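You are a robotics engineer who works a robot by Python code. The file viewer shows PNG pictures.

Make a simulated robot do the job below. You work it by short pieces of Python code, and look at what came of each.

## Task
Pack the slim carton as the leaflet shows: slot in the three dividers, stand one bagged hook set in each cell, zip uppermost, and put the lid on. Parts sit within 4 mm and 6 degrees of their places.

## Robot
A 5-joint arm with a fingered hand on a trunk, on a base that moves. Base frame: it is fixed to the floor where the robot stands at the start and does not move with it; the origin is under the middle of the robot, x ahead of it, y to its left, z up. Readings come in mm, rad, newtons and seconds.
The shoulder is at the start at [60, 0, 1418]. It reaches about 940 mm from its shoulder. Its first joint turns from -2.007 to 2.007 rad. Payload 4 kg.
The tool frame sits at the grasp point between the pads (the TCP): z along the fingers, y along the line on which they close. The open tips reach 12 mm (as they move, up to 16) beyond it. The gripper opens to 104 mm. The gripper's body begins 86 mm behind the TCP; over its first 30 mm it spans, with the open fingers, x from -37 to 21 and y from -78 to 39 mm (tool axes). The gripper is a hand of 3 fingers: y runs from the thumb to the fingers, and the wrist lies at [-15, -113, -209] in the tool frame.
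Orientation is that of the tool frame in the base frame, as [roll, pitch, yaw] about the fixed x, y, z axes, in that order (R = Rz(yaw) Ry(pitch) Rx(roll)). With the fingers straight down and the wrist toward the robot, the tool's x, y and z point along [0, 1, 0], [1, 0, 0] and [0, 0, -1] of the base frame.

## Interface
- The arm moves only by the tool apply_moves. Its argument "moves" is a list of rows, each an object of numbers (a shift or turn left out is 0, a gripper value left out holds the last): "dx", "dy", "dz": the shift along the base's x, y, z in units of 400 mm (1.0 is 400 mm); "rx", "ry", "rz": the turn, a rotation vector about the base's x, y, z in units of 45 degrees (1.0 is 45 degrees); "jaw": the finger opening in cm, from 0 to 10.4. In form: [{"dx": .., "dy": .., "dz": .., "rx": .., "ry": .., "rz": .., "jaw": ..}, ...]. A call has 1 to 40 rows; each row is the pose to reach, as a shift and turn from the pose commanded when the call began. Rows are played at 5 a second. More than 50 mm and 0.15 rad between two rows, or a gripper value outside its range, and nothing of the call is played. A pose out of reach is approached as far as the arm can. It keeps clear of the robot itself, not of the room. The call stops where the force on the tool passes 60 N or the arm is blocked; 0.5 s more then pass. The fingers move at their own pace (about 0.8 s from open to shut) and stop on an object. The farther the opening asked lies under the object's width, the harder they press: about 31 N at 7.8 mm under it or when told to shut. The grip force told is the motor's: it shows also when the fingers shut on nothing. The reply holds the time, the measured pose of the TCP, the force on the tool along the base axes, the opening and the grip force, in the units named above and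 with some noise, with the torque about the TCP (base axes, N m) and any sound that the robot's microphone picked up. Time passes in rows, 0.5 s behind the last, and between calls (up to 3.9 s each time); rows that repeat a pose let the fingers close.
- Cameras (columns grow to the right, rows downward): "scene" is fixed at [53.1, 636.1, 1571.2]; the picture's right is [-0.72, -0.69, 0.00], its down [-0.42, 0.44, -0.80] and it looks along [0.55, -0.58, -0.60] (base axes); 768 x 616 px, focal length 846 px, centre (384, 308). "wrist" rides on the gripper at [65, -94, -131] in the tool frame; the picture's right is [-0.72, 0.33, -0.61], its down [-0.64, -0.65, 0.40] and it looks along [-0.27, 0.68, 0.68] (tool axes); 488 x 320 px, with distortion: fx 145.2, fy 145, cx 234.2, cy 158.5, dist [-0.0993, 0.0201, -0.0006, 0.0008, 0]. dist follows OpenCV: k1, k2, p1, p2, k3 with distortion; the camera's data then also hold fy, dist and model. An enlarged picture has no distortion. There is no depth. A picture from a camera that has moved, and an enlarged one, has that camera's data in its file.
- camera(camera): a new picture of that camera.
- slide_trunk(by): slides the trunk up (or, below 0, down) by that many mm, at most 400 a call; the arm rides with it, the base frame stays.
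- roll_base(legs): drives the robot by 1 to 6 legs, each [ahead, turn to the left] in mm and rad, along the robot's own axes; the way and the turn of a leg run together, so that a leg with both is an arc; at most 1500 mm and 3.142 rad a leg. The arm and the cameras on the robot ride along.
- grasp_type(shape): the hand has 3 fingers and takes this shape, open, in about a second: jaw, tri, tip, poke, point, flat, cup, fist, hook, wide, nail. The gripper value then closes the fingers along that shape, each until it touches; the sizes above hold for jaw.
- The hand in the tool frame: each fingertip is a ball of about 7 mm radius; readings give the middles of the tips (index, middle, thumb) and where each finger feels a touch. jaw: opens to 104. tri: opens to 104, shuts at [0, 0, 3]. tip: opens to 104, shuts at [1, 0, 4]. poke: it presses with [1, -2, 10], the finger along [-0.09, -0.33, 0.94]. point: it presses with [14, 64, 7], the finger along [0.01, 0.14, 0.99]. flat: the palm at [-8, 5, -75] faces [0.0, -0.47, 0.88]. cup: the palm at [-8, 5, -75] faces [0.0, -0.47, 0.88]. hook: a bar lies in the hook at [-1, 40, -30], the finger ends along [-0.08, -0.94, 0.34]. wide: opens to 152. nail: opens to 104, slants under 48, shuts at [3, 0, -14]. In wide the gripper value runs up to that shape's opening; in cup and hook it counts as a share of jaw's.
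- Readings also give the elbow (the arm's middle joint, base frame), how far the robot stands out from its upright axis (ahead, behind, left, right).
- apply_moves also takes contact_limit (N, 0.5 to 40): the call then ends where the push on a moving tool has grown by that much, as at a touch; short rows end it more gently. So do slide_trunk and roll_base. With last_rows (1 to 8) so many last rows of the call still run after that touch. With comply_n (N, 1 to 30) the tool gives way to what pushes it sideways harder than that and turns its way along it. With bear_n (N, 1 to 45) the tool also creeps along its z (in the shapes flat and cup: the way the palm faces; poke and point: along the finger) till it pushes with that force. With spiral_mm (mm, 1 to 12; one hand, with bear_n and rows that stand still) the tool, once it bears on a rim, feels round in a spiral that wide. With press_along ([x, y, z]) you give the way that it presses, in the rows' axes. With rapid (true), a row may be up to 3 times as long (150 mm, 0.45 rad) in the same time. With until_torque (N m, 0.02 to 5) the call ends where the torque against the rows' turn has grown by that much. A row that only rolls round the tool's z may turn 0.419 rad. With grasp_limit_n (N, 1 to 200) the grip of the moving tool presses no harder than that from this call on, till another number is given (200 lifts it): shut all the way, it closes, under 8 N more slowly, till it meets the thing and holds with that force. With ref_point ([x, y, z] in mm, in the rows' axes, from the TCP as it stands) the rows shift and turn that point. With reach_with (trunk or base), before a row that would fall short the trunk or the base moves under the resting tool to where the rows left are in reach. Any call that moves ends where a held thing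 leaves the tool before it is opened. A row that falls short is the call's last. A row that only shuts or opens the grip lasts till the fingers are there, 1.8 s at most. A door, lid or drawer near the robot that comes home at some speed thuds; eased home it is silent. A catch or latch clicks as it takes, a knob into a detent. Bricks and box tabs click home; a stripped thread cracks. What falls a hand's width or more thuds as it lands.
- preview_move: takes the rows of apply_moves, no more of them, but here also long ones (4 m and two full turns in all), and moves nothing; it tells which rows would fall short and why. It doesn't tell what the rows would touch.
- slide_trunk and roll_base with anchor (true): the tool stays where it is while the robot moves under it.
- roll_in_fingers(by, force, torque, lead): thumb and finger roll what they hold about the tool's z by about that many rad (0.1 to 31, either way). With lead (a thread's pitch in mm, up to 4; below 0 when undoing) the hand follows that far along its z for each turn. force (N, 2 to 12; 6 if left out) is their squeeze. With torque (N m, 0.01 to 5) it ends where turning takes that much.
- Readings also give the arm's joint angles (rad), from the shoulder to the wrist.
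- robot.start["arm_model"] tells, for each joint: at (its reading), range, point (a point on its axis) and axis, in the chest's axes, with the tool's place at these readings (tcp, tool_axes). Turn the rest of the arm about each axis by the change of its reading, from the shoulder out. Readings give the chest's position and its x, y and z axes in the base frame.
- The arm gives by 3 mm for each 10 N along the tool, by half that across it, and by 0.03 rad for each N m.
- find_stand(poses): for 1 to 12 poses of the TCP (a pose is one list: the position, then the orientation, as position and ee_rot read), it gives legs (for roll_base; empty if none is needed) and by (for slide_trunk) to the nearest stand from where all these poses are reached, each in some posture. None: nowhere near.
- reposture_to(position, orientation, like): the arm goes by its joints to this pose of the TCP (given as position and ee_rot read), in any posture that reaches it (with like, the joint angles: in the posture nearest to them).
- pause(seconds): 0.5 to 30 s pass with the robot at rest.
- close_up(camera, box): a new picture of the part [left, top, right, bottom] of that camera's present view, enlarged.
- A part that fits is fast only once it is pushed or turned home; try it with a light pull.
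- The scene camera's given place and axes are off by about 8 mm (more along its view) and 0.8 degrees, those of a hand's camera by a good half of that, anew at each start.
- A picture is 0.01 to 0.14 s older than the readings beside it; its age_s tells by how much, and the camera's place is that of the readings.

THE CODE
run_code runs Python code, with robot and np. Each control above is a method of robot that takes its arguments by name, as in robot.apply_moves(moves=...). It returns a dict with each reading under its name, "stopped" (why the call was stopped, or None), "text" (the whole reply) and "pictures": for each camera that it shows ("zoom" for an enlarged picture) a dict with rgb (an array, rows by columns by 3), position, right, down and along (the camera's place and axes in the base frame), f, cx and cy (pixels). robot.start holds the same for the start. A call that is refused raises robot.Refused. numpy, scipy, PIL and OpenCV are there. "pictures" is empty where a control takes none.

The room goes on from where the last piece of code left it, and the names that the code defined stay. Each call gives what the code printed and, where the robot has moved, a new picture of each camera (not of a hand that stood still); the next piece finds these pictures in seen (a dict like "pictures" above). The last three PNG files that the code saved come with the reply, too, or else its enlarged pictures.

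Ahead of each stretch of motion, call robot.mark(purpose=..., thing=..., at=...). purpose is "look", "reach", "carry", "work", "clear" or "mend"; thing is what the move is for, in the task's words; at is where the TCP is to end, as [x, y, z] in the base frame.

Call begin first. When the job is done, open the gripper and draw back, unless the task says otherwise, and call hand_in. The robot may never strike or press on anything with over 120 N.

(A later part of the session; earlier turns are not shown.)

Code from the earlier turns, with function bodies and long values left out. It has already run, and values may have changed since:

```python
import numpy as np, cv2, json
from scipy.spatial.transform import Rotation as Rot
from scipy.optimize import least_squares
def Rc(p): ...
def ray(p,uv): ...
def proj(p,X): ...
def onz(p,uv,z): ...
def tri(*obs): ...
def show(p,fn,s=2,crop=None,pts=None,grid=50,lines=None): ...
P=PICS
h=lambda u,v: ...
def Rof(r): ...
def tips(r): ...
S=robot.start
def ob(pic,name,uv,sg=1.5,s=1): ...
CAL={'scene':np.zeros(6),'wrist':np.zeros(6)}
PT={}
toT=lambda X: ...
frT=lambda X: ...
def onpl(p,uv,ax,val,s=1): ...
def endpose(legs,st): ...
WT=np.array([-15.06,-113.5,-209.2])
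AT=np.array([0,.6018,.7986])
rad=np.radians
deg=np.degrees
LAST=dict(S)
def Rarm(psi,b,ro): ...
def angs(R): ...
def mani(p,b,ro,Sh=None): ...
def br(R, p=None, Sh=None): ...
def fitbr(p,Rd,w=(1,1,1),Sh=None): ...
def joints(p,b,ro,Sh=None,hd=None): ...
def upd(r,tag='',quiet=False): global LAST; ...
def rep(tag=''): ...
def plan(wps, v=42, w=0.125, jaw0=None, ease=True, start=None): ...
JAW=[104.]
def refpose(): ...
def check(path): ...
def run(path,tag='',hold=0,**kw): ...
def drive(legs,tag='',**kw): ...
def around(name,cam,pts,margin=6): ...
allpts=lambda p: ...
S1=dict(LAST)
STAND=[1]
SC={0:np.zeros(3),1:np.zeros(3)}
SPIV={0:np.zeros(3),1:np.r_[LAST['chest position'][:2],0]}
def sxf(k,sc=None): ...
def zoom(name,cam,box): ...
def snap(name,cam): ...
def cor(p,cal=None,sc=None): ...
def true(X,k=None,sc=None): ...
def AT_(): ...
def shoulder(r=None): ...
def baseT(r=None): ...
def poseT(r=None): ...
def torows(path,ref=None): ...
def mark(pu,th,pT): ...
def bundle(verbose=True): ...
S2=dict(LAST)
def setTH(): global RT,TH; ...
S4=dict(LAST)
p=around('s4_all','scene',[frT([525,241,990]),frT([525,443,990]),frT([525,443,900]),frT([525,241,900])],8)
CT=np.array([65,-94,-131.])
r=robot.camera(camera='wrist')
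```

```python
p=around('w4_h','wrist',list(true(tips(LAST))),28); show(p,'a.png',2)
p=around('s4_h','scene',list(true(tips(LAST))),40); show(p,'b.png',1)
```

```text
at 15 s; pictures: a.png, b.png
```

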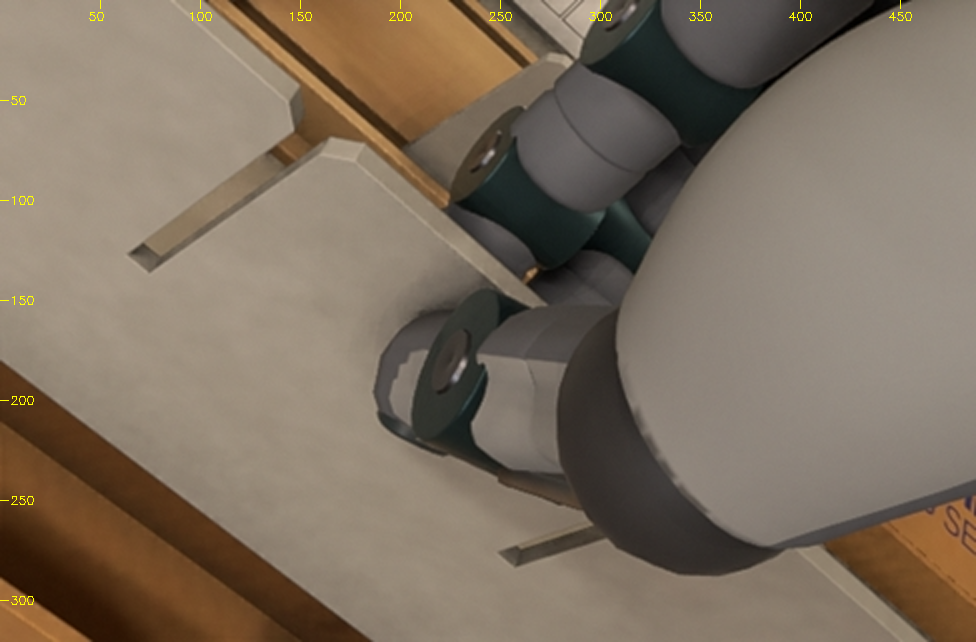

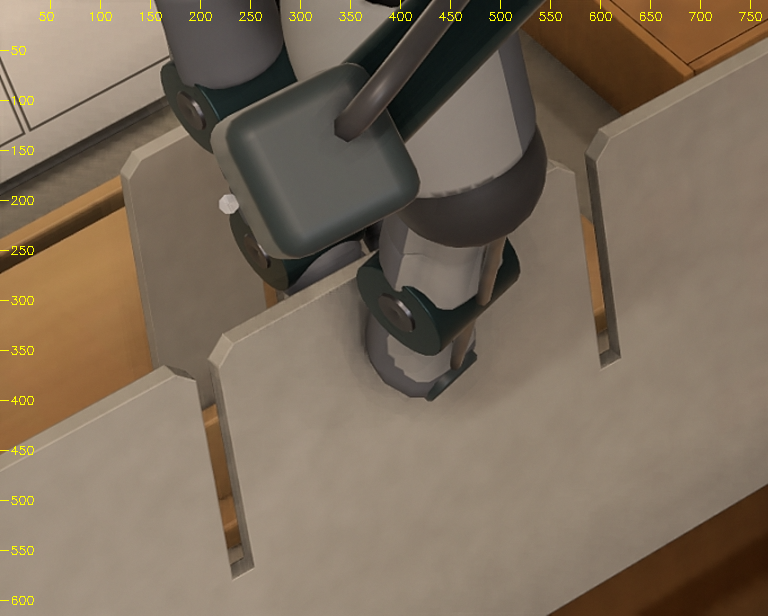

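```python
def tr(*oo):
    X,e=tri(*[(cor(P[k]),((uv[0]+.5)/s,(uv[1]+.5)/s)) for k,uv,s in oo]); return toT(X),e
def intool(X):
    p,R=poseT(); return (np.array(X)-p)@R
for n,a,b in [('thumb ip',(454,362),(397,313)),('index dip',(485,155),(254,247)),('index pip',(622,12),(190,107)),('slot1 a',(127,254),(232,579)),('slot1 b',(150,272),(254,568)),('slot2 a',(498,553),(601,368)),('slot2 b',(516,567),(621,358))]:
    X,e=tr(('w4_h',a,2),('s4_h',b,1)); print(n,X,e,intool(X))
def place(Ro_t,po_t,Rdes,pdes,w=(1,1,1),Sh=None):
    # object axes/point in the tool frame -> TCP position, pitch, roll that put it at Rdes,pdes
    Rt=Rdes@Ro_t.T; p=np.array(pdes)-Rt@po_t
    for _ in range(3):
        b,ro,e=fitbr(p,Rt,w,Sh); p=np.array(pdes)-mani(p,b,ro,Sh)[0]@po_t
    return p,b,ro,e
g=lambda n:toT(PT[n])
ey=(g('h4La')-g('h4Ra'))+(g('h4Lt')-g('h4Rt')); ey/=np.linalg.norm(ey)
ez=(g('h4Lt')-g('h4La'))+(g('h4Rt')-g('h4Ra')); ez-=ey*(ez@ey); ez/=np.linalg.norm(ez); ex=np.cross(ey,ez)
bot=(g('h4La')+g('h4Ra'))/2-3*ez+1.25*ex
p,R=refpose(); Ro=R.T@np.c_[ex,ey,ez]; po=R.T@(bot-p); print(bot,po)
CC=np.mean([g(n) for n in ('cNL','cNR','cFL','cFR')],axis=0); print(CC)
for z in (899,885,850,812):
    print(z,place(Ro,po,np.eye(3),[CC[0],CC[1]+.3,z],w=(.6,1,1.2)))
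```

```text
thumb ip [ 506.53  355.19 1001.27] [0.2, 0.2] [ 10.6  -21.32 -22.54]
index dip [536.93 359.29 993.79] [1.1, 1.1] [ 14.24   9.13 -15.02]
index pip [ 563.28  353.65 1000.18] [0.3, 0.3] [  8.16  35.4  -21.35]
slot1 a [523.12 378.54 949.23] [0.4, 0.4] [33.83 -4.44 29.47]
slot1 b [523.38 374.68 948.63] [0.4, 0.4] [29.98 -4.24 30.07]
slot2 a [521.28 313.25 950.58] [0.1, 0.1] [-31.42  -7.32  28.3 ]
slot2 b [521.96 309.07 949.4 ] [0.1, 0.1] [-35.6   -6.71  29.5 ]
[522.87 343.44 905.47] [-1.21 -5.32 73.32]
[525.77 344.56 896.65]
899 (array([526.17, 346.24, 972.5 ]), np.float64(0.858379251707885), np.float64(-0.0033492913141367044), array([0.97, 0.01, 0.19]))
885 (array([526.17, 346.24, 958.5 ]), np.float64(0.858379251707885), np.float64(-0.0033492913141367044), array([0.97, 0.01, 0.19]))
850 (array([526.17, 346.24, 923.5 ]), np.float64(0.858379251707885), np.float64(-0.0033492913141367044), array([0.97, 0.01, 0.19]))
812 (array([526.17, 346.24, 885.5 ]), np.float64(0.858379251707885), np.float64(-0.0033492913141367044), array([0.97, 0.01, 0.19]))
at 15 s; pictures: none, as the robot has not moved
```

```python
wp=[]
for z in (900,888,850,817):
    p,b,ro,e=place(Ro,po,np.eye(3),[CC[0],CC[1]+.3,z],w=(1,1,1)); wp.append((p,b,ro,0))
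print(wp[-1],e)
mark('carry','long divider',wp[-1][0])
path=plan(wp,v=8,w=.05,ease=False)
r=run(path,'LD down',contact_limit=4); print(r['fingertips'])
p=around('s5_all','scene',[PT[n] for n in ('cNL','cNR','cFL','cFR')],14); show(p,'a.png',1)
```

```text
(array([526.16, 346.56, 890.5 ]), np.float64(0.8584942635315131), np.float64(-0.010017480718668986), 0) [0.72 0.01 0.55]
[LD down] t=19.7 stop=stopped in row 12: the force on the tool changed by as much as was asked; the commanded pose now lies on the row's line, as far along as the tool got pT=[526.3  346.62 895.5 ] b=49.0 ro=-0.4 off=-0.22 F=[-0.23 -0.82  0.5 ] M=[-0.06 -0.02 -0.07] open=0.4 grip=16.5 base=[103.45 268.57],68.8 sh=[ 125.18  324.49 1417.51]
     touch: [[7.3, 1.3, 4.2], [-11.0, 1.3, 2.5], [0.7, -2.1, 2.4]] | joints allow a turn about the tool's z of: [0.0, 0.0] | stopped in row 12: the force on the tool changed by as much as was asked; the commanded pose now lies on the row's line, as far along as the tool got
[[6.2, 4.4, 4.1], [-11.4, 5.9, 3.6], [0.3, -6.4, 2.2]]
at 20 s; pictures: scene, wrist, a.png
```

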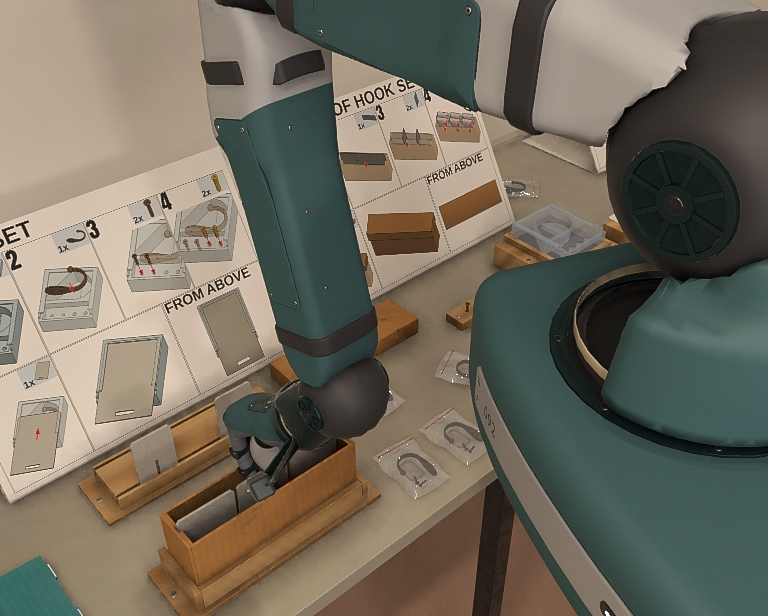

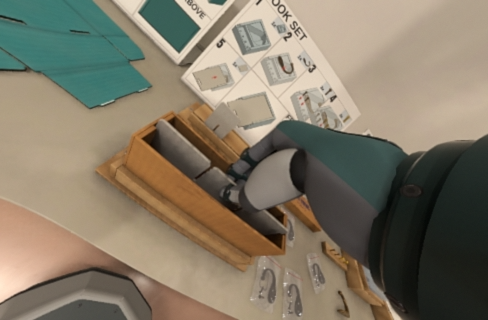

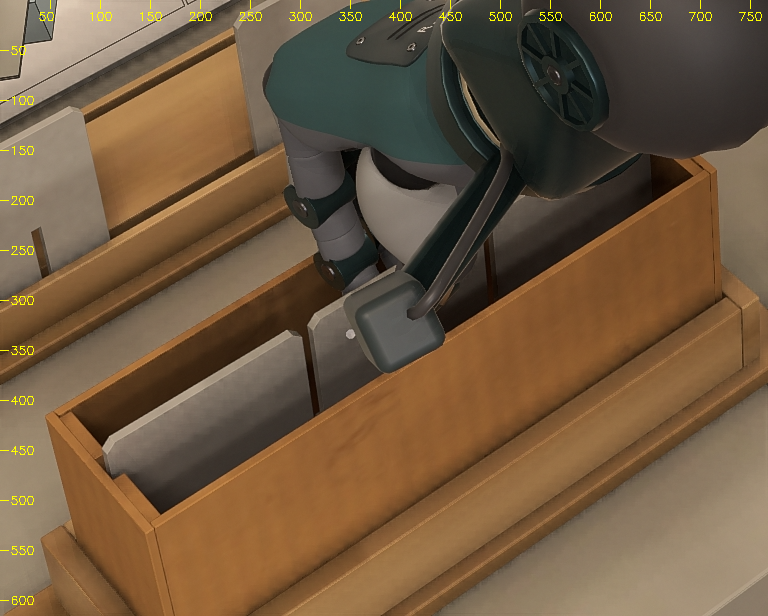

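```python
p=around('w5_all','wrist',[PT[n] for n in ('cNL','cNR','cFL','cFR')],4); show(p,'a.png',2)
p=around('w5_h','wrist',list(true(tips(LAST))),28); show(p,'b.png',2)
p=around('s5_h','scene',list(true(tips(LAST))),40); show(p,'c.png',1)
```

```text
at 20 s; pictures: a.png, b.png, c.png
```

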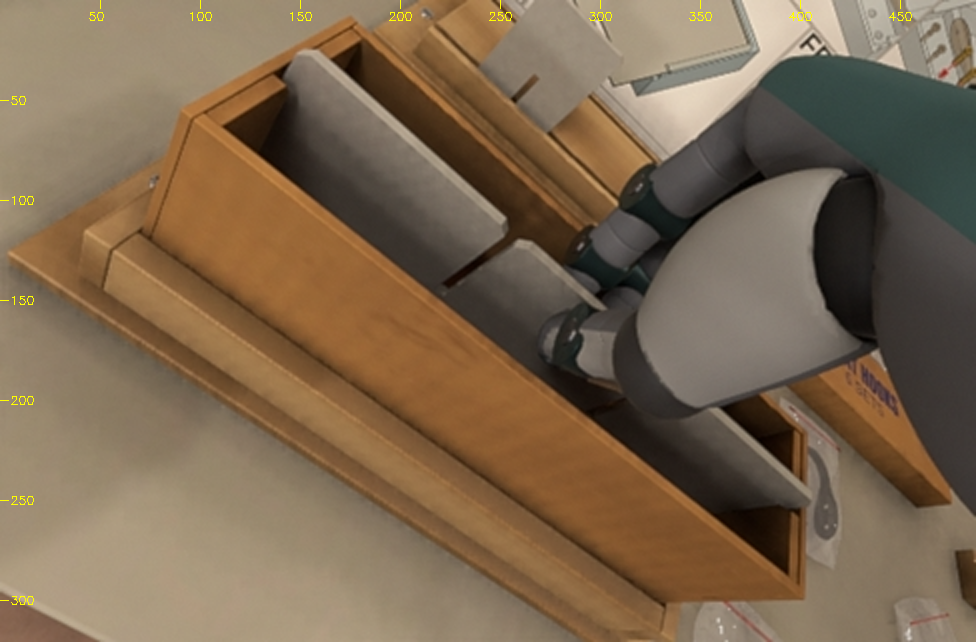

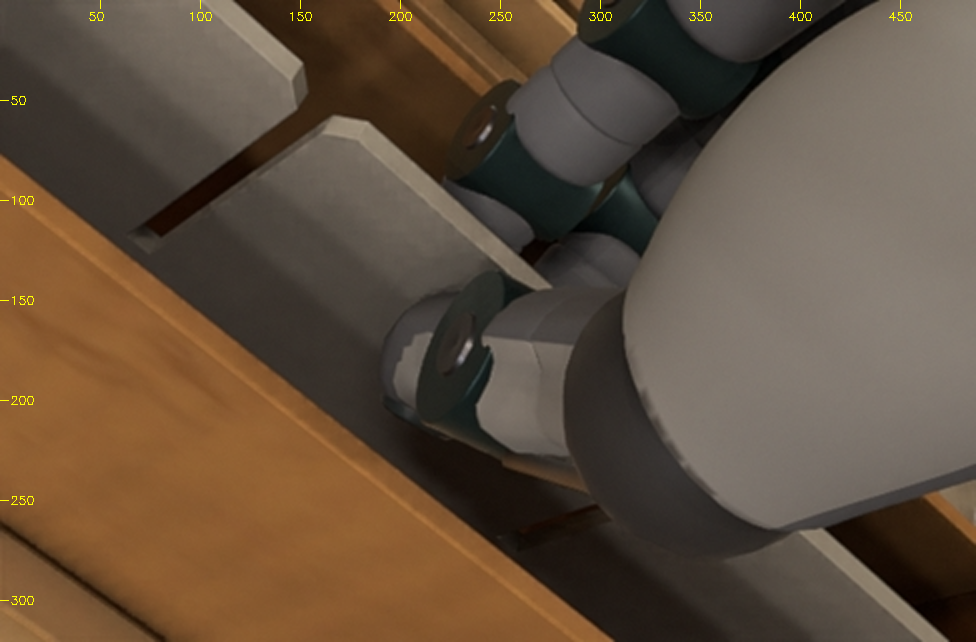

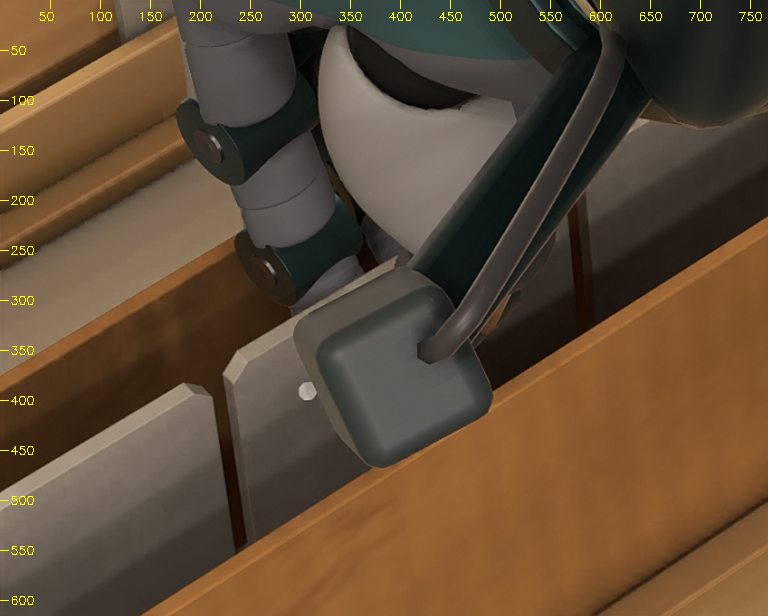

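```python
p,R=refpose(); b,ro,_=br(R,p)
mark('clear','long divider',p+[0,0,35])
path=[(p,R,8.,b,ro)]*2; JAW[0]=8
path+=plan([(p+[0,0,14],b,ro,8),(p+[0,0,35],b,ro,16)],v=15)
r=run(path,'LD release')
p=around('s6_all','scene',[PT[n] for n in ('cNL','cNR','cFL','cFR')],14); show(p,'a.png',1)
p=around('w6_all','wrist',[PT[n] for n in ('cNL','cNR','cFL','cFR')],4); show(p,'b.png',2,pts=allpts(p))
```

```text
[LD release] t=21.9 stop=None pT=[526.7  346.56 932.6 ] b=49.1 ro=-0.5 off=0.13 F=[-0.27 -0.32  0.1 ] M=[-0.02  0.01  0.  ] open=16.2 grip=0.0 base=[103.64 268.59],68.8 sh=[ 125.38  324.51 1417.6 ]
     joints allow a turn about the tool's z of: [0.0, 0.0]
at 22 s; pictures: scene, wrist, a.png, b.png
```

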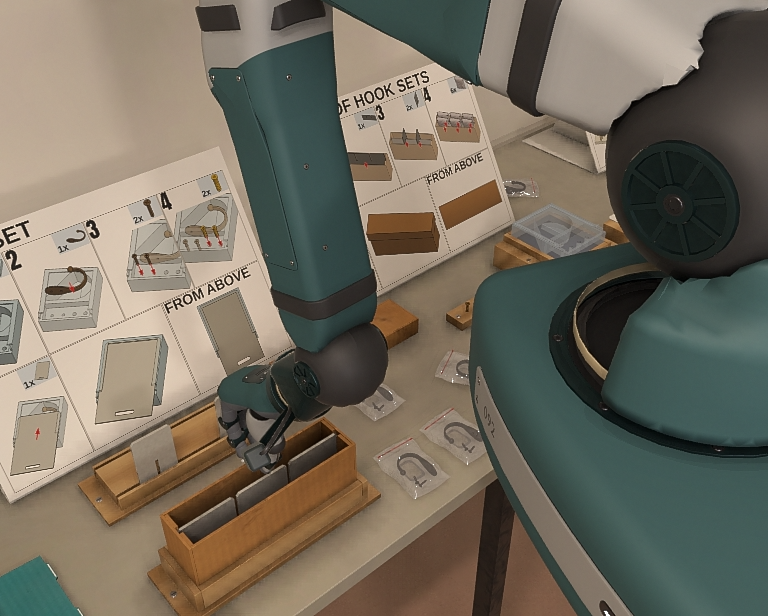

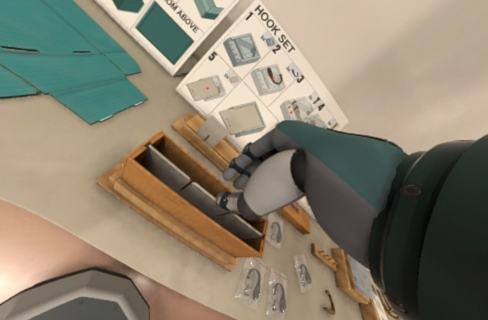

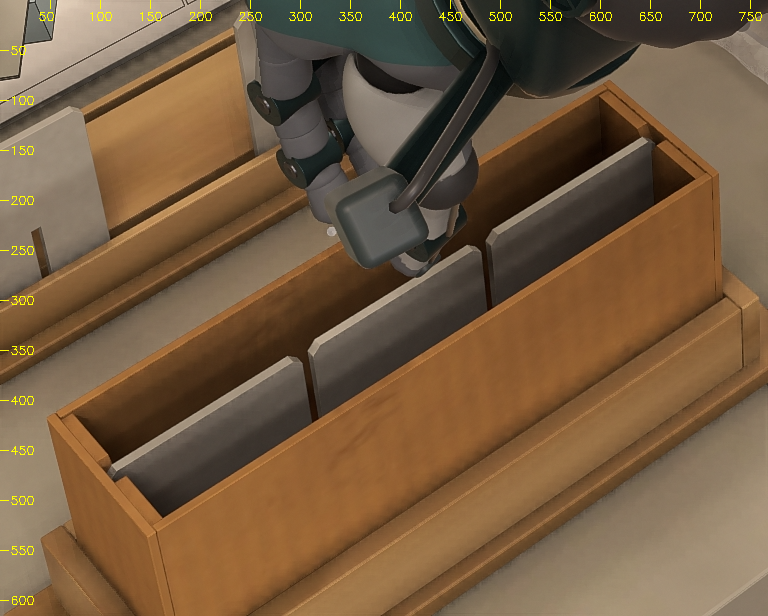

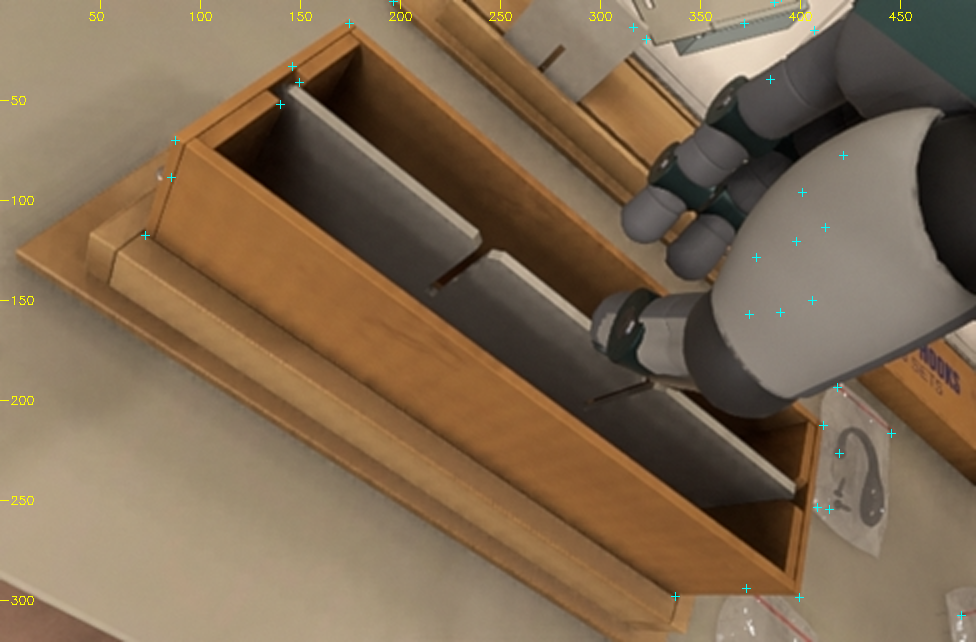

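```python
for n,uv in dict(cNL=(181,138),cFL=(353,22),cNR=(801,595),cFR=(821,423),zCl=(839,385),zCr=(891,431),cNLb=(148,233),cNRb=(678,595),ribL=(281,102)).items(): ob('w6_all',n,uv,1.2,2)
ob('s6_all','cNL',(150,533),1.5);ob('s6_all','cFL',(47,417),1.5);ob('s6_all','cNR',(718,175),1.5);ob('s6_all','cFR',(610,81),1.5)
ob('w4_L','X1r',(947,239),1.5,2)
bundle(['cNL','cNR','cFR','cFL','X1r','X2r','lNL','lNLb','lFR']);setTH()
CC=np.mean([g(n) for n in ('cNL','cNR','cFL','cFR')],axis=0); print('CC',CC)
for uv in [(120,472),(293,360),(303,362),(312,358),(318,346),(474,250),(482,253),(490,247),(496,236),(649,143)]: print(uv,onpl('s6_all',uv,0,CC[0]-1.25))
XX=(g('X1r')[0]+g('X2r')[0])/2
for uv in [(450,258),(437,253),(255,351),(243,369),(361,455),(376,448)]: print(uv,onpl('s0_rR',uv,0,XX))
for uv in [(477,145),(465,141),(307,227),(297,241),(408,305),(421,298)]: print(uv,onpl('s0_rL',uv,0,XX))
print('leg',onpl('w0_legs',(341,628),2,0,2),onpl('w0_legs',(331,622),2,0,2),onpl('w0_legs',(352,629),2,0,2))
print([onpl('s0',uv,0,455) for uv in [(487,485),(519,462),(477,612),(503,612)]])
print('edge',onpl('s0_hand',(400,310),2,800.5))
```

```text
cost 61.2 n 223 {'scene': (array([-0.1 ,  0.09,  0.1 ]), array([  0.08,   1.43, -15.8 ])), 'wrist': (array([ 0.35, -0.1 , -0.13]), array([2.96, 1.95, 5.43]))} {1: (array([-0.92,  0.69]), np.float64(-0.12))}
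  big w0_cart cNR [1.98 0.02]
  big w0_rack cNRb [-3.25  0.45]
cNL [496.97 449.53 896.86] [1.73 1.75 1.12]
cNR [497.3  238.73 896.57] [1.52 1.2  1.09]
cFR [553.81 238.8  896.86] [1.6  1.27 1.1 ]
cFL [553.54 449.7  896.73] [1.8  1.81 1.13]
X1r [666.42 374.75 887.73] [1.85 1.8  1.28]
X2r [665.94 265.16 887.7 ] [1.82 1.63 1.27]
lNL [677.91 188.28 827.28] [1.92 1.44 1.36]
lNLb [677.88 188.29 801.66] [1.92 1.45 1.42]
lFR [741.69 -29.5  827.31] [2.29 1.61 1.37]
TH -4.842082013589688
CC [525.87 343.49 896.76]
(120, 472) [524.62 442.63 893.72]
(293, 360) [524.62 382.8  895.85]
(303, 362) [524.62 379.66 892.46]
(312, 358) [524.62 376.51 891.8 ]
(318, 346) [524.62 373.91 895.26]
(474, 250) [524.62 315.69 895.15]
(482, 253) [524.62 312.89 891.72]
(490, 247) [524.62 309.74 892.18]
(496, 236) [524.62 307.13 895.34]
(649, 143) [524.62 245.33 894.72]
(450, 258) [666.6  263.81 887.34]
(437, 253) [666.6  266.62 890.39]
(255, 351) [666.6  309.73 890.33]
(243, 369) [666.6  312.91 887.47]
(361, 455) [666.6  290.11 849.  ]
(376, 448) [666.6  286.5  848.64]
(477, 145) [666.6  373.64 887.17]
(465, 141) [666.6  376.42 890.41]
(307, 227) [666.6  419.43 890.08]
(297, 241) [666.6  422.6  887.47]
(408, 305) [666.6  399.83 848.65]
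(421, 298) [666.6  396.2  848.57]
leg [468.05 -22.65   0.  ] [468.83  -4.13   0.  ] [471.7 -38.2   0. ]
[array([455.  ,  53.57, 724.03]), array([455.  ,  -9.88, 721.91]), array([455.  ,  43.98, 426.84]), array([455.  , -23.71, 357.7 ])]
edge [ 426.99 -128.03  800.5 ]
at 22 s; pictures: none, as the robot has not moved
```

```python
from scipy.optimize import minimize
LEG=np.array([470.,-15.])
def traj(legs,st,n=12):
    out=[np.array(st,float)]
    for d,t in legs:
        s0=out[-1]
        for k in range(1,n+1): out.append(endpose([[d*k/n,t*k/n]],s0))
    return np.array(out)
def shof(bs,z=None): return np.array([bs[0]+60*np.cos(bs[2]),bs[1]+60*np.sin(bs[2]),shoulder()[2] if z is None else z])
def stand_for(p,R,st=None,Dmax=660,Dmin=380,j1=106,xmax=270,form='arc',clear=385,z=None,extra=None,verbose=True):
    st=baseT() if st is None else np.array(st); a=R@AT; psi=np.arctan2(a[1],a[0]); W=np.array(p)+R@WT; u=np.array([np.cos(psi),np.sin(psi)])
    mk={'arc':lambda x:[[x[0]*500,x[1]]],'turn+arc':lambda x:[[0,x[2]],[x[0]*500,x[1]]],'2arc':lambda x:[[x[0]*500,x[1]],[x[2]*500,x[3]]]}[form]
    nv={'arc':2,'turn+arc':3,'2arc':4}[form]
    def geo(x):
        T=traj(mk(x),st); Sh=shof(T[-1],z); d=W-Sh; return T,Sh,d
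    def eq(x): T,Sh,d=geo(x); return (d[0]*u[1]-d[1]*u[0])/100
    def iq(x):
        T,Sh,d=geo(x); D=np.linalg.norm(d); q=(psi-T[-1,2]+np.pi)%(2*np.pi)-np.pi
        return np.r_[(Dmax-D)/100,(D-Dmin)/100,(d[:2]@u-120)/100,rad(j1)-abs(q),(np.linalg.norm(T[3:,:2]-LEG,axis=1)-clear)/100,(xmax-T[3:,0])/100,[] if extra is None else extra(T[-1])]
    cost=lambda x:sum(np.hypot(d,350*t)+1e-3*(350*t)**2 for d,t in [(d+1e-3,t) for d,t in mk(x)])/500
    best=None; rng=np.random.default_rng(0)
    for k in range(14):
        s=minimize(cost,rng.normal(size=nv)*.6,method='SLSQP',constraints=[dict(type='eq',fun=eq),dict(type='ineq',fun=iq)],options=dict(maxiter=60))
        if abs(eq(s.x))<5e-3 and iq(s.x).min()>-1e-2 and (best is None or s.fun<best.fun-1e-4): best=s
    if best is None:
        if verbose: print('no stand',form)
        return None,None
    T,Sh,d=geo(best.x)
    if verbose: print(form,'legs',[(round(a,1),round(deg(b),1)) for a,b in mk(best.x)],'end',T[-1,:2],round(deg(T[-1,2]),1),'az',round(deg(psi),1),'D',round(np.linalg.norm(d)),'leg',round(np.linalg.norm(T[:,:2]-LEG,axis=1).min()))
    return mk(best.x),T[-1]
def Rpinch(az,phi,lean=rad(4)):
    n=np.array([np.cos(az),np.sin(az),0]); t=np.array([np.sin(az),-np.cos(az),0]); z0=np.sin(phi)*t-np.cos(phi)*np.array([0,0,1.])
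    z=np.cos(lean)*z0+np.sin(lean)*n; y=np.cos(lean)*n-np.sin(lean)*z0; return np.c_[np.cross(y,z),y,z]
PHI=rad(42)
Rp=Rpinch(0,PHI);Rq=Rpinch(np.pi/2,PHI)
pX2=np.array([668.3,290,881.]);pX1=np.array([668.3,399.7,881.])
print('cam at pick',pX2+Rp@CT,'cam at place',np.array([526,378,910])+Rq@CT)
l,e=stand_for(pX2,Rp)
for f in ('arc','turn+arc'): l2,e2=stand_for([526,378,910],Rq,e,form=f,Dmax=675)
for f in ('arc','turn+arc'): l3,e3=stand_for(pX1,Rp,e2,form=f)
for f in ('arc','turn+arc'): l4,e4=stand_for([526,311,910],Rq,e3,form=f,Dmax=675)
```

```text
cam at pick [565.39 421.36 929.75] cam at place [394.64 275.09 958.75]
arc legs [(np.float64(332.5), np.float64(-4.8))] end [237.02 572.54] 63.9 az -37.6 D 514 leg 463
arc legs [(np.float64(-820.2), np.float64(31.1))] end [  89.17 -223.96] 95.1 az 52.4 D 628 leg 385
turn+arc legs [(0, np.float64(0.4)), (np.float64(-821.2), np.float64(30.2))] end [  87.55 -225.33] 94.5 az 52.4 D 630 leg 385
arc legs [(np.float64(918.6), np.float64(-30.6))] end [257.68 666.34] 63.9 az -37.6 D 497 leg 386
turn+arc legs [(0, np.float64(-0.3)), (np.float64(921.0), np.float64(-29.1))] end [252.31 670.78] 65.0 az -37.6 D 502 leg 385
arc legs [(np.float64(-979.8), np.float64(31.3))] end [  95.7  -284.12] 96.4 az 52.4 D 621 leg 385
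no stand turn+arc
at 22 s; pictures: none, as the robot has not moved
```

```python
def drive(legs,tag='',**kw):
    r=robot.roll_base(legs=[[float(a),float(b)] for a,b in legs if abs(a)>.5 or abs(b)>2e-3],**kw)
    k=STAND[0]; A,t=sxf(k); piv=np.r_[r['chest position'][:2],0]; kn=max(SC)+1
    SPIV[kn]=piv; SC[kn]=np.r_[(A@piv+t-piv)[:2],SC[k][2]]; STAND[0]=kn
    return upd(r,tag)
def hand_after(e):
    b=baseT(); p=poseT()[0]; q=Rot.from_euler('z',e[2]-b[2]).as_matrix()@(p-np.r_[b[:2],0])+np.r_[e[:2],0]; return q
FIX=['cNL','cNR','cFL','cFR','scrCL','scrRL','scrRR','rNL','rFL','rNR','X1r','X2r','lNL','lNR','lFL','lFR','lNLb','lNRb','zAl','zAr','zBl','zBr','zCl','zCr','zDl','zDr']
def fixpts(p): return [uv for uv in proj(cor(p),np.array([PT[n] for n in FIX])) if np.abs(uv).max()<2000]
mark('reach','cross divider',hand_after(e)); print(hand_after(e))
r=drive(l,'stand 2a')
p=around('w7','wrist',[PT[n] for n in ('scrRL','rNL','rFL','X1r','X2r','cFL','lNL')],10); show(p,'a.png',2,pts=fixpts(p))
```

```text
[665.16 614.47 932.6 ]
[stand 2a] t=24.3 stop=None pT=[660.67 611.47 931.4 ] b=49.2 ro=-0.4 off=-0.30 F=[ 0.31 -0.07  0.  ] M=[-0.01  0.01  0.02] open=16.2 grip=0.0 base=[232.54 566.21],64.2 sh=[ 258.63  620.24 1417.85]
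at 24 s; pictures: scene, wrist, a.png
```

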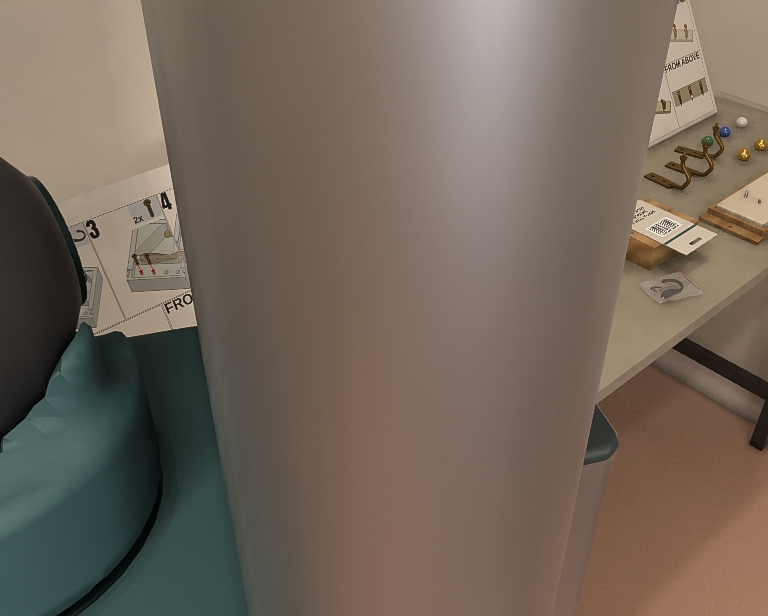

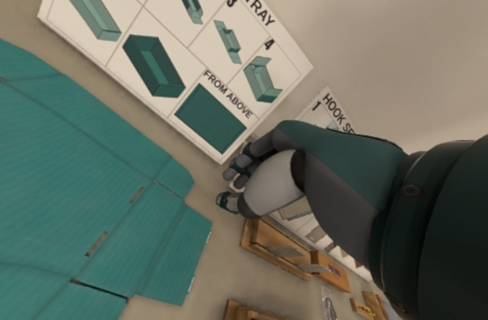

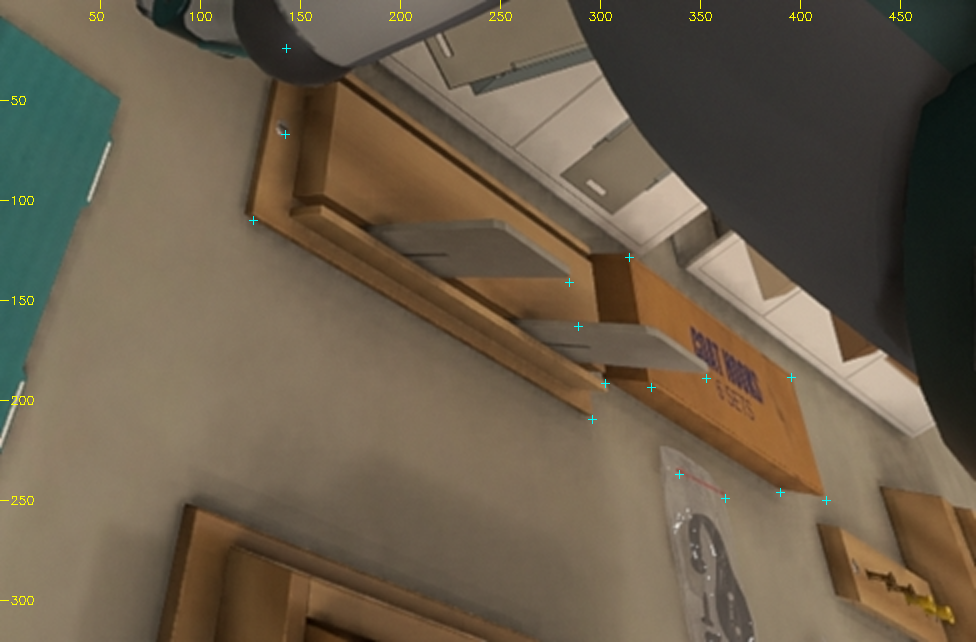

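```python
LOCOBS={}
def loc(obs,s=2,reset=False):
    k=STAND[0]; L=LOCOBS.setdefault(k,dict(o=[],c0=SC[k].copy()))
    if reset: L['o']=[]
    for pic,d in obs.items(): L['o']=[o for o in L['o'] if o[0]!=pic]+[(pic,n,((uv[0]+.5)/s,(uv[1]+.5)/s)) for n,uv in d.items()]
    pics=sorted({o[0] for o in L['o']}); views=sorted({tuple(np.round(P[q]['position'],0)) for q in pics})
    def res(x,det=False):
        r=list((x[:3]-L['c0'])/np.array([25,25,.03]))+list((x[3:].reshape(-1,6)/np.array([.002,.002,.002,.5,.5,.5])).ravel());D=[]
        for q in pics:
            c=cor(P[q],{'wrist':CAL['wrist']+x[3:].reshape(-1,6)[views.index(tuple(np.round(P[q]['position'],0)))]},{k:x[:3]})
            for _,n,uv in [o for o in L['o'] if o[0]==q]:
                e=proj(c,PT[n])[0]-uv; dist=np.linalg.norm(PT[n]-c['position']); sg=np.hypot(.7,.4*P[q]['f']/dist); r+=list(e/sg); D.append((n,np.round(e*dist/P[q]['f'],1).tolist()))
        return D if det else np.array(r)
    so=least_squares(res,np.r_[SC[k],np.zeros(6*len(views))],x_scale='jac',loss='soft_l1',f_scale=2)
    p0=poseT()[0]; SC[k]=so.x[:3].copy(); sd=np.sqrt(np.diag(np.linalg.inv(so.jac.T@so.jac)))
    print('loc cost',round(so.cost,1),'tcp moved by',poseT()[0]-p0,'dyaw',round(deg(SC[k][2]-L['c0'][2]),2),'+-',round(deg(sd[2]),2),res(so.x,True))
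loc({'w7':dict(scrRL=(282,127),rNL=(247,212),X1r=(573,277),X2r=(707,372),lNR=(824,494),lFR=(788,373),lFL=(630,254),zCl=(677,471),zCr=(724,493),rNR=(590,414))})
rep()
p=zoom('s7_F','scene',[610,225,738,328]); show(p,'a.png',1)
p=zoom('s7_R','scene',[590,90,768,330]); show(p,'b.png',1)
for uv in [(0,0)]: pass
b,ro,e=fitbr(pX2,Rp); print(deg([b,ro]),e,joints(pX2,b,ro))
```

```text
loc cost 12.8 tcp moved by [-0.78 -2.28  0.  ] dyaw -0.03 +- 0.14 [('scrRL', [0.3, 0.6]), ('rNL', [1.5, 1.0]), ('X1r', [-3.3, -0.4]), ('X2r', [-1.6, 0.3]), ('lNR', [0.9, 1.6]), ('lFR', [2.0, 0.0]), ('lFL', [-1.9, -1.4]), ('zCl', [0.5, -1.4]), ('zCr', [-0.3, 0.4]), ('rNR', [0.2, -0.2])]
[] t=24.3 stop=None pT=[659.89 609.19 931.4 ] b=49.2 ro=-0.4 off=-0.30 F=[ 0.31 -0.07  0.  ] M=[-0.01  0.01  0.02] open=16.2 grip=0.0 base=[231.74 564.12],64.2 sh=[ 257.86  618.14 1417.85]
[ 34.12 -53.29] [ 0.42 -0.31  0.69] (array([ 1.76,  1.52,  1.7 , -1.06, -0.93]), np.float64(513.936137963655))
at 24 s; pictures: a.png, b.png
```

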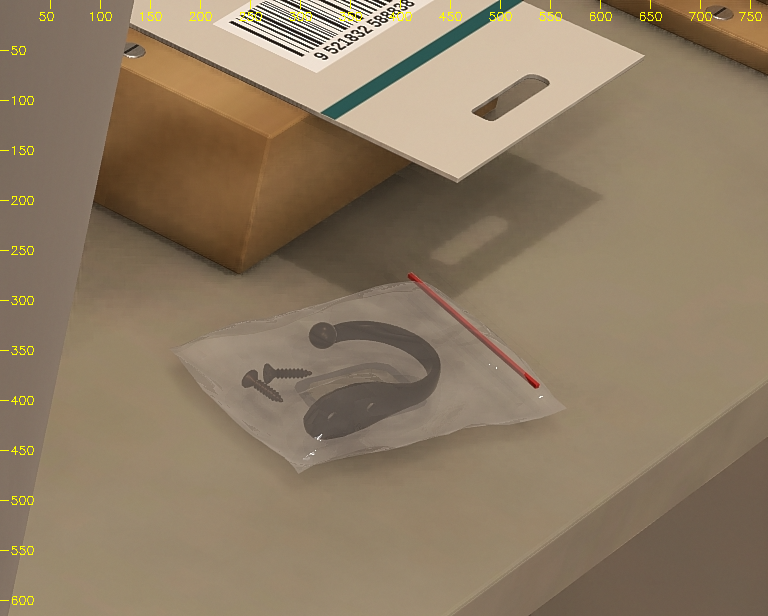

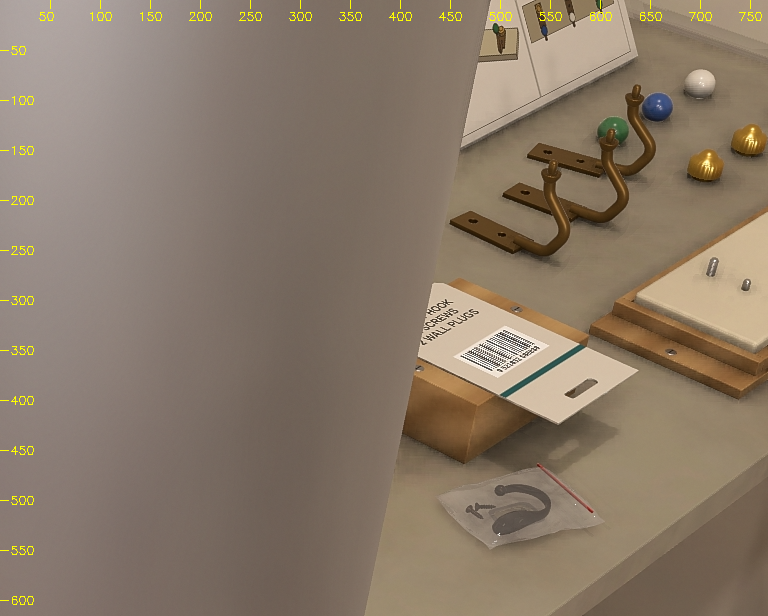

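```python
pre=pX2+[0,12,32]
b,ro,e=fitbr(pX2,Rp)
path=plan([([664,450,955],rad(40),rad(-32),20),(pre,b,ro,20)])
mark('reach','cross divider',pre)
r=run(path,'pre X2')
p=around('w8','wrist',[PT[n] for n in ('scrRL','rNL','rNR','X1r','X2r','lNL','zCl')]+list(true(tips(LAST))),6); show(p,'a.png',2,pts=fixpts(p))
p=around('w8_h','wrist',[PT[n] for n in ('rNR','X2r')]+[frT([667,315,890]),frT([667,315,830])]+list(true(tips(LAST))),12); show(p,'b.png',2,pts=fixpts(p))
```

```text
[pre X2] t=26.8 stop=None pT=[667.9  300.11 912.3 ] b=34.1 ro=-53.5 off=0.06 F=[ 0.54 -0.46 -0.5 ] M=[-0.01 -0.04 -0.02] open=20.4 grip=0.1 base=[232.59 563.59],64.2 sh=[ 258.69  617.61 1418.61]
     joints allow a turn about the tool's z of: [0.0, 0.0]
at 27 s; pictures: scene, wrist, a.png, b.png
```

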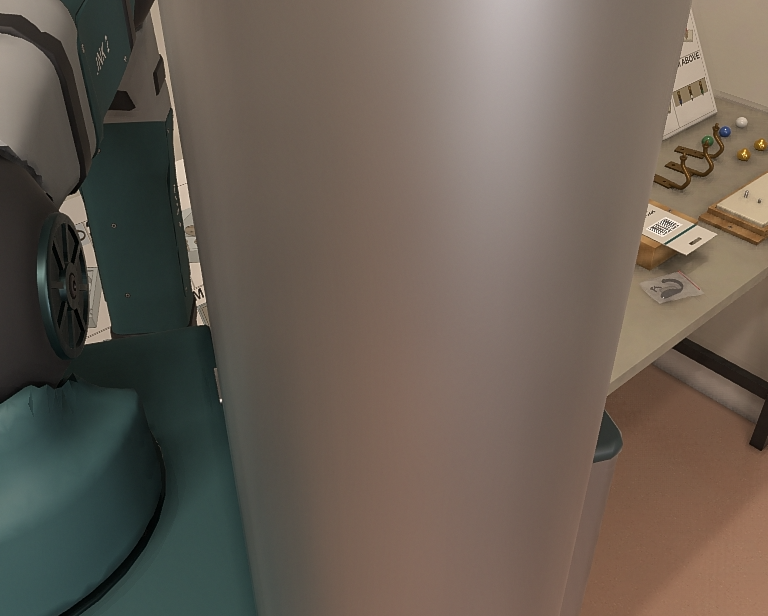

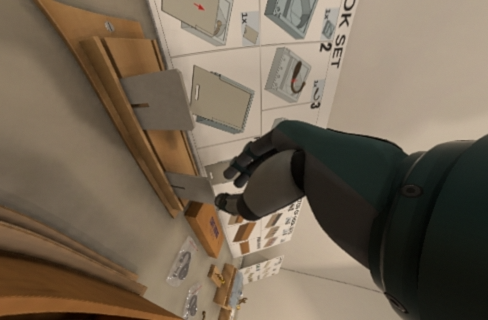

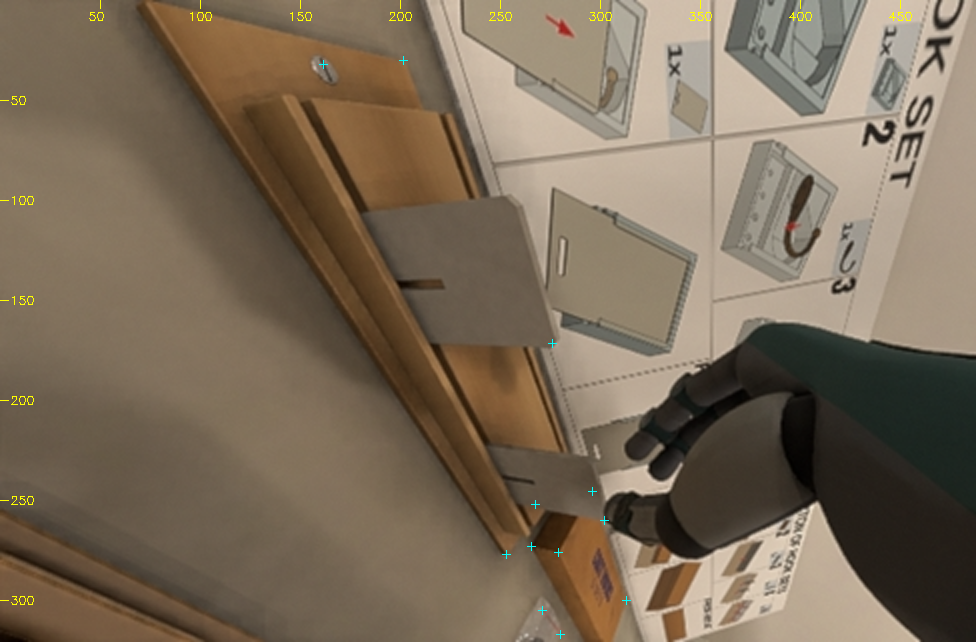

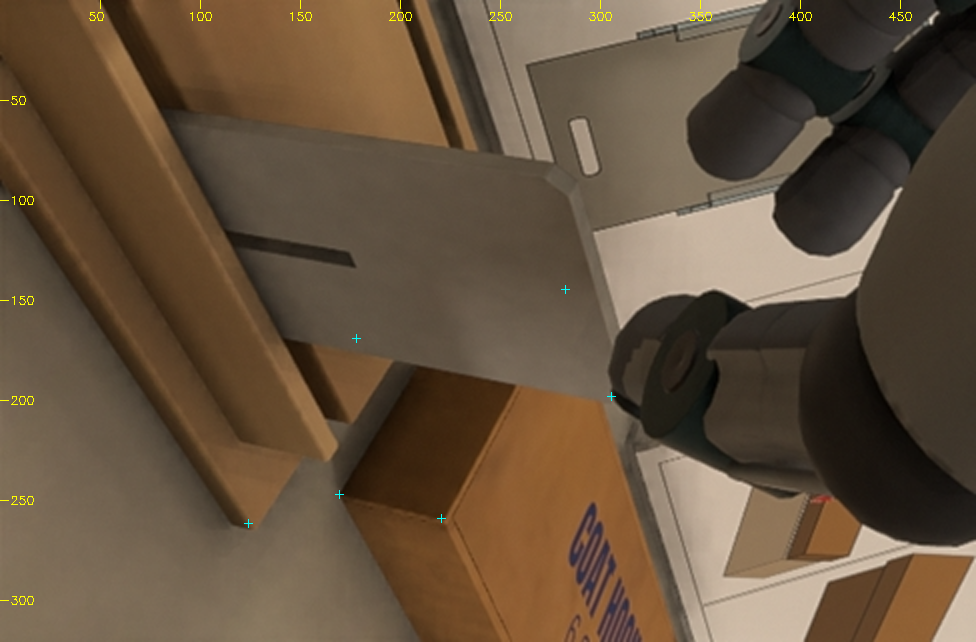

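```python
loc({'w8':dict(scrRL=(324,70),rFL=(405,62),X1r=(553,347)),'w8_h':dict(rNR=(250,529),lNLb=(341,497),lNL=(446,521),X2r=(613,403))})
b,ro,e=fitbr(pX2,Rp); print(e)
mark('reach','cross divider',pX2)
path=plan([(pX2+[0,4,14],b,ro,20),(pX2,b,ro,18)],v=14)
path+= [(path[-1][0],path[-1][1],0.,b,ro)]*2
r=run(path,'grasp X2',grasp_limit_n=16); print(r['fingertips'])
p=around('w9_h','wrist',[PT[n] for n in ('rNR','X2r')]+[frT([667,315,890]),frT([667,315,830])]+list(true(tips(LAST))),12); show(p,'b.png',2,pts=fixpts(p))
```

```text
loc cost 16.9 tcp moved by [0.08 1.25 0.  ] dyaw -0.02 +- 0.1 [('scrRL', [0.8, 0.9]), ('rNL', [2.1, 1.2]), ('X1r', [-3.0, -0.2]), ('X2r', [-1.5, 0.4]), ('lNR', [0.5, 1.3]), ('lFR', [1.7, -0.0]), ('lFL', [-1.7, -1.2]), ('zCl', [0.5, -1.5]), ('zCr', [-0.4, 0.2]), ('rNR', [0.4, -0.3]), ('scrRL', [0.7, -0.8]), ('rFL', [-0.7, 1.1]), ('X1r', [-0.4, -0.5]), ('rNR', [0.2, -0.3]), ('lNLb', [0.1, 0.2]), ('lNL', [-0.6, 0.3]), ('X2r', [0.1, -0.1])]
[ 0.37 -0.28  0.61]
[grasp X2] t=29.5 stop=None pT=[669.68 289.16 882.8 ] b=33.7 ro=-53.4 off=0.01 F=[ 0.8  -1.14  3.7 ] M=[ 0.01 -0.07 -0.08] open=0.0 grip=16.2 base=[232.56 564.92],64.2 sh=[ 258.67  618.94 1418.71]
     mean force: [0.25, -0.21, 0.75] | touch: [[11.8, -0.9, 4.2], [-11.2, -1.1, 2.8], [2.0, -4.2, 2.9]] | joints allow a turn about the tool's z of: [0.0, 0.0]
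[[12.3, 3.0, 4.0], [-11.7, 4.1, 2.6], [2.1, -8.8, 3.1]]
at 29 s; pictures: scene, wrist, b.png
```

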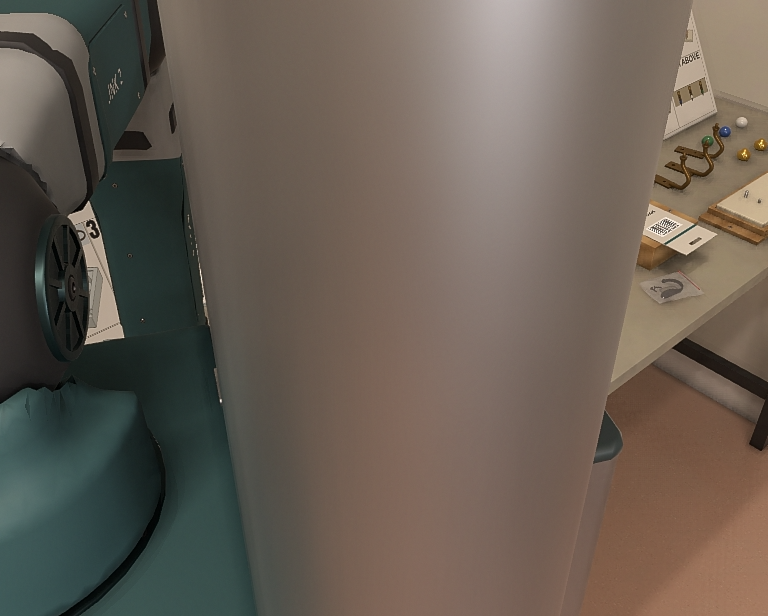

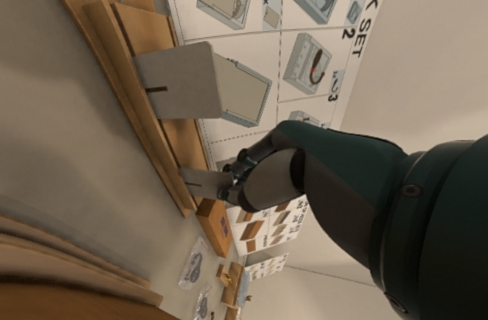

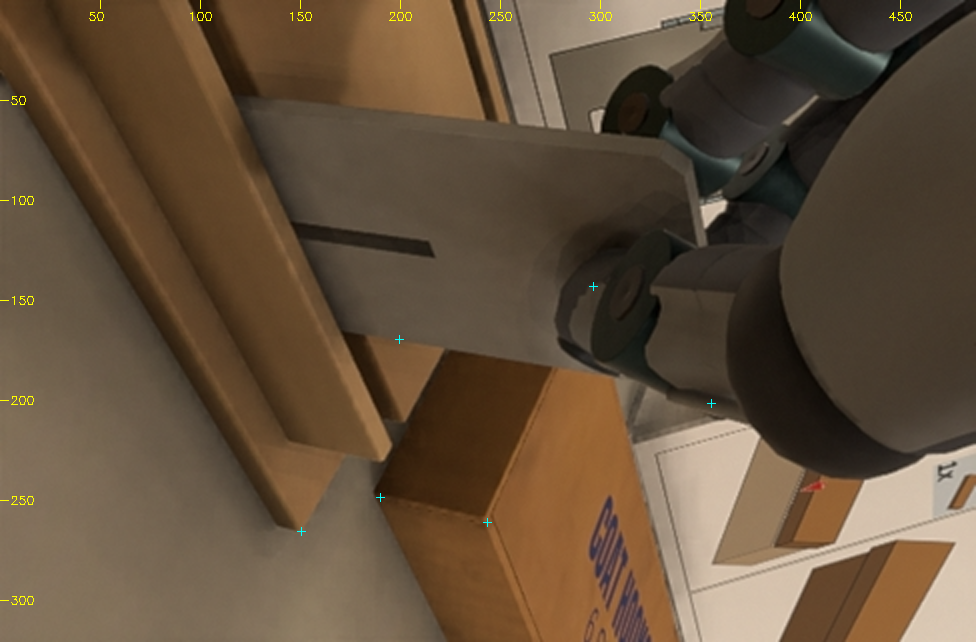

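```python
p0,R=refpose(); b,ro,_=br(R,p0)
tgt=p0+[-12,8,112]
mark('carry','cross divider',tgt)
path=plan([(p0+[0,0,32],b,ro,0),(tgt,b,ro,0)],v=26)
r=run(path,'lift X2'); print(r['fingertips'])
def hp(): return poseT()[0]
def boxpts(c,dx,dy,dz): return [frT(np.array(c)+[i*dx,j*dy,k*dz]) for i in(-1,1) for j in(-1,1) for k in(-1,1)]
p=around('w10_h','wrist',boxpts(hp()+[0,0,-33],5,28,46),3); show(p,'b.png',2)
```

```text
[lift X2] t=31.1 stop=None pT=[658.68 299.8  993.1 ] b=34.0 ro=-53.4 off=-0.11 F=[ 0.14 -0.49  0.5 ] M=[ 0.01 -0.03  0.03] open=0.0 grip=15.3 base=[232.76 564.84],64.2 sh=[ 258.87  618.86 1418.61]
     touch: [[2.0, -0.2, 3.5], [-9.6, -0.1, 2.7], [-0.8, -3.8, 3.7]] | joints allow a turn about the tool's z of: [0.0, 0.0]
[[1.9, 4.1, 4.0], [-11.7, 4.1, 2.6], [-0.9, -7.7, 2.4]]
at 31 s; pictures: scene, wrist, b.png
```

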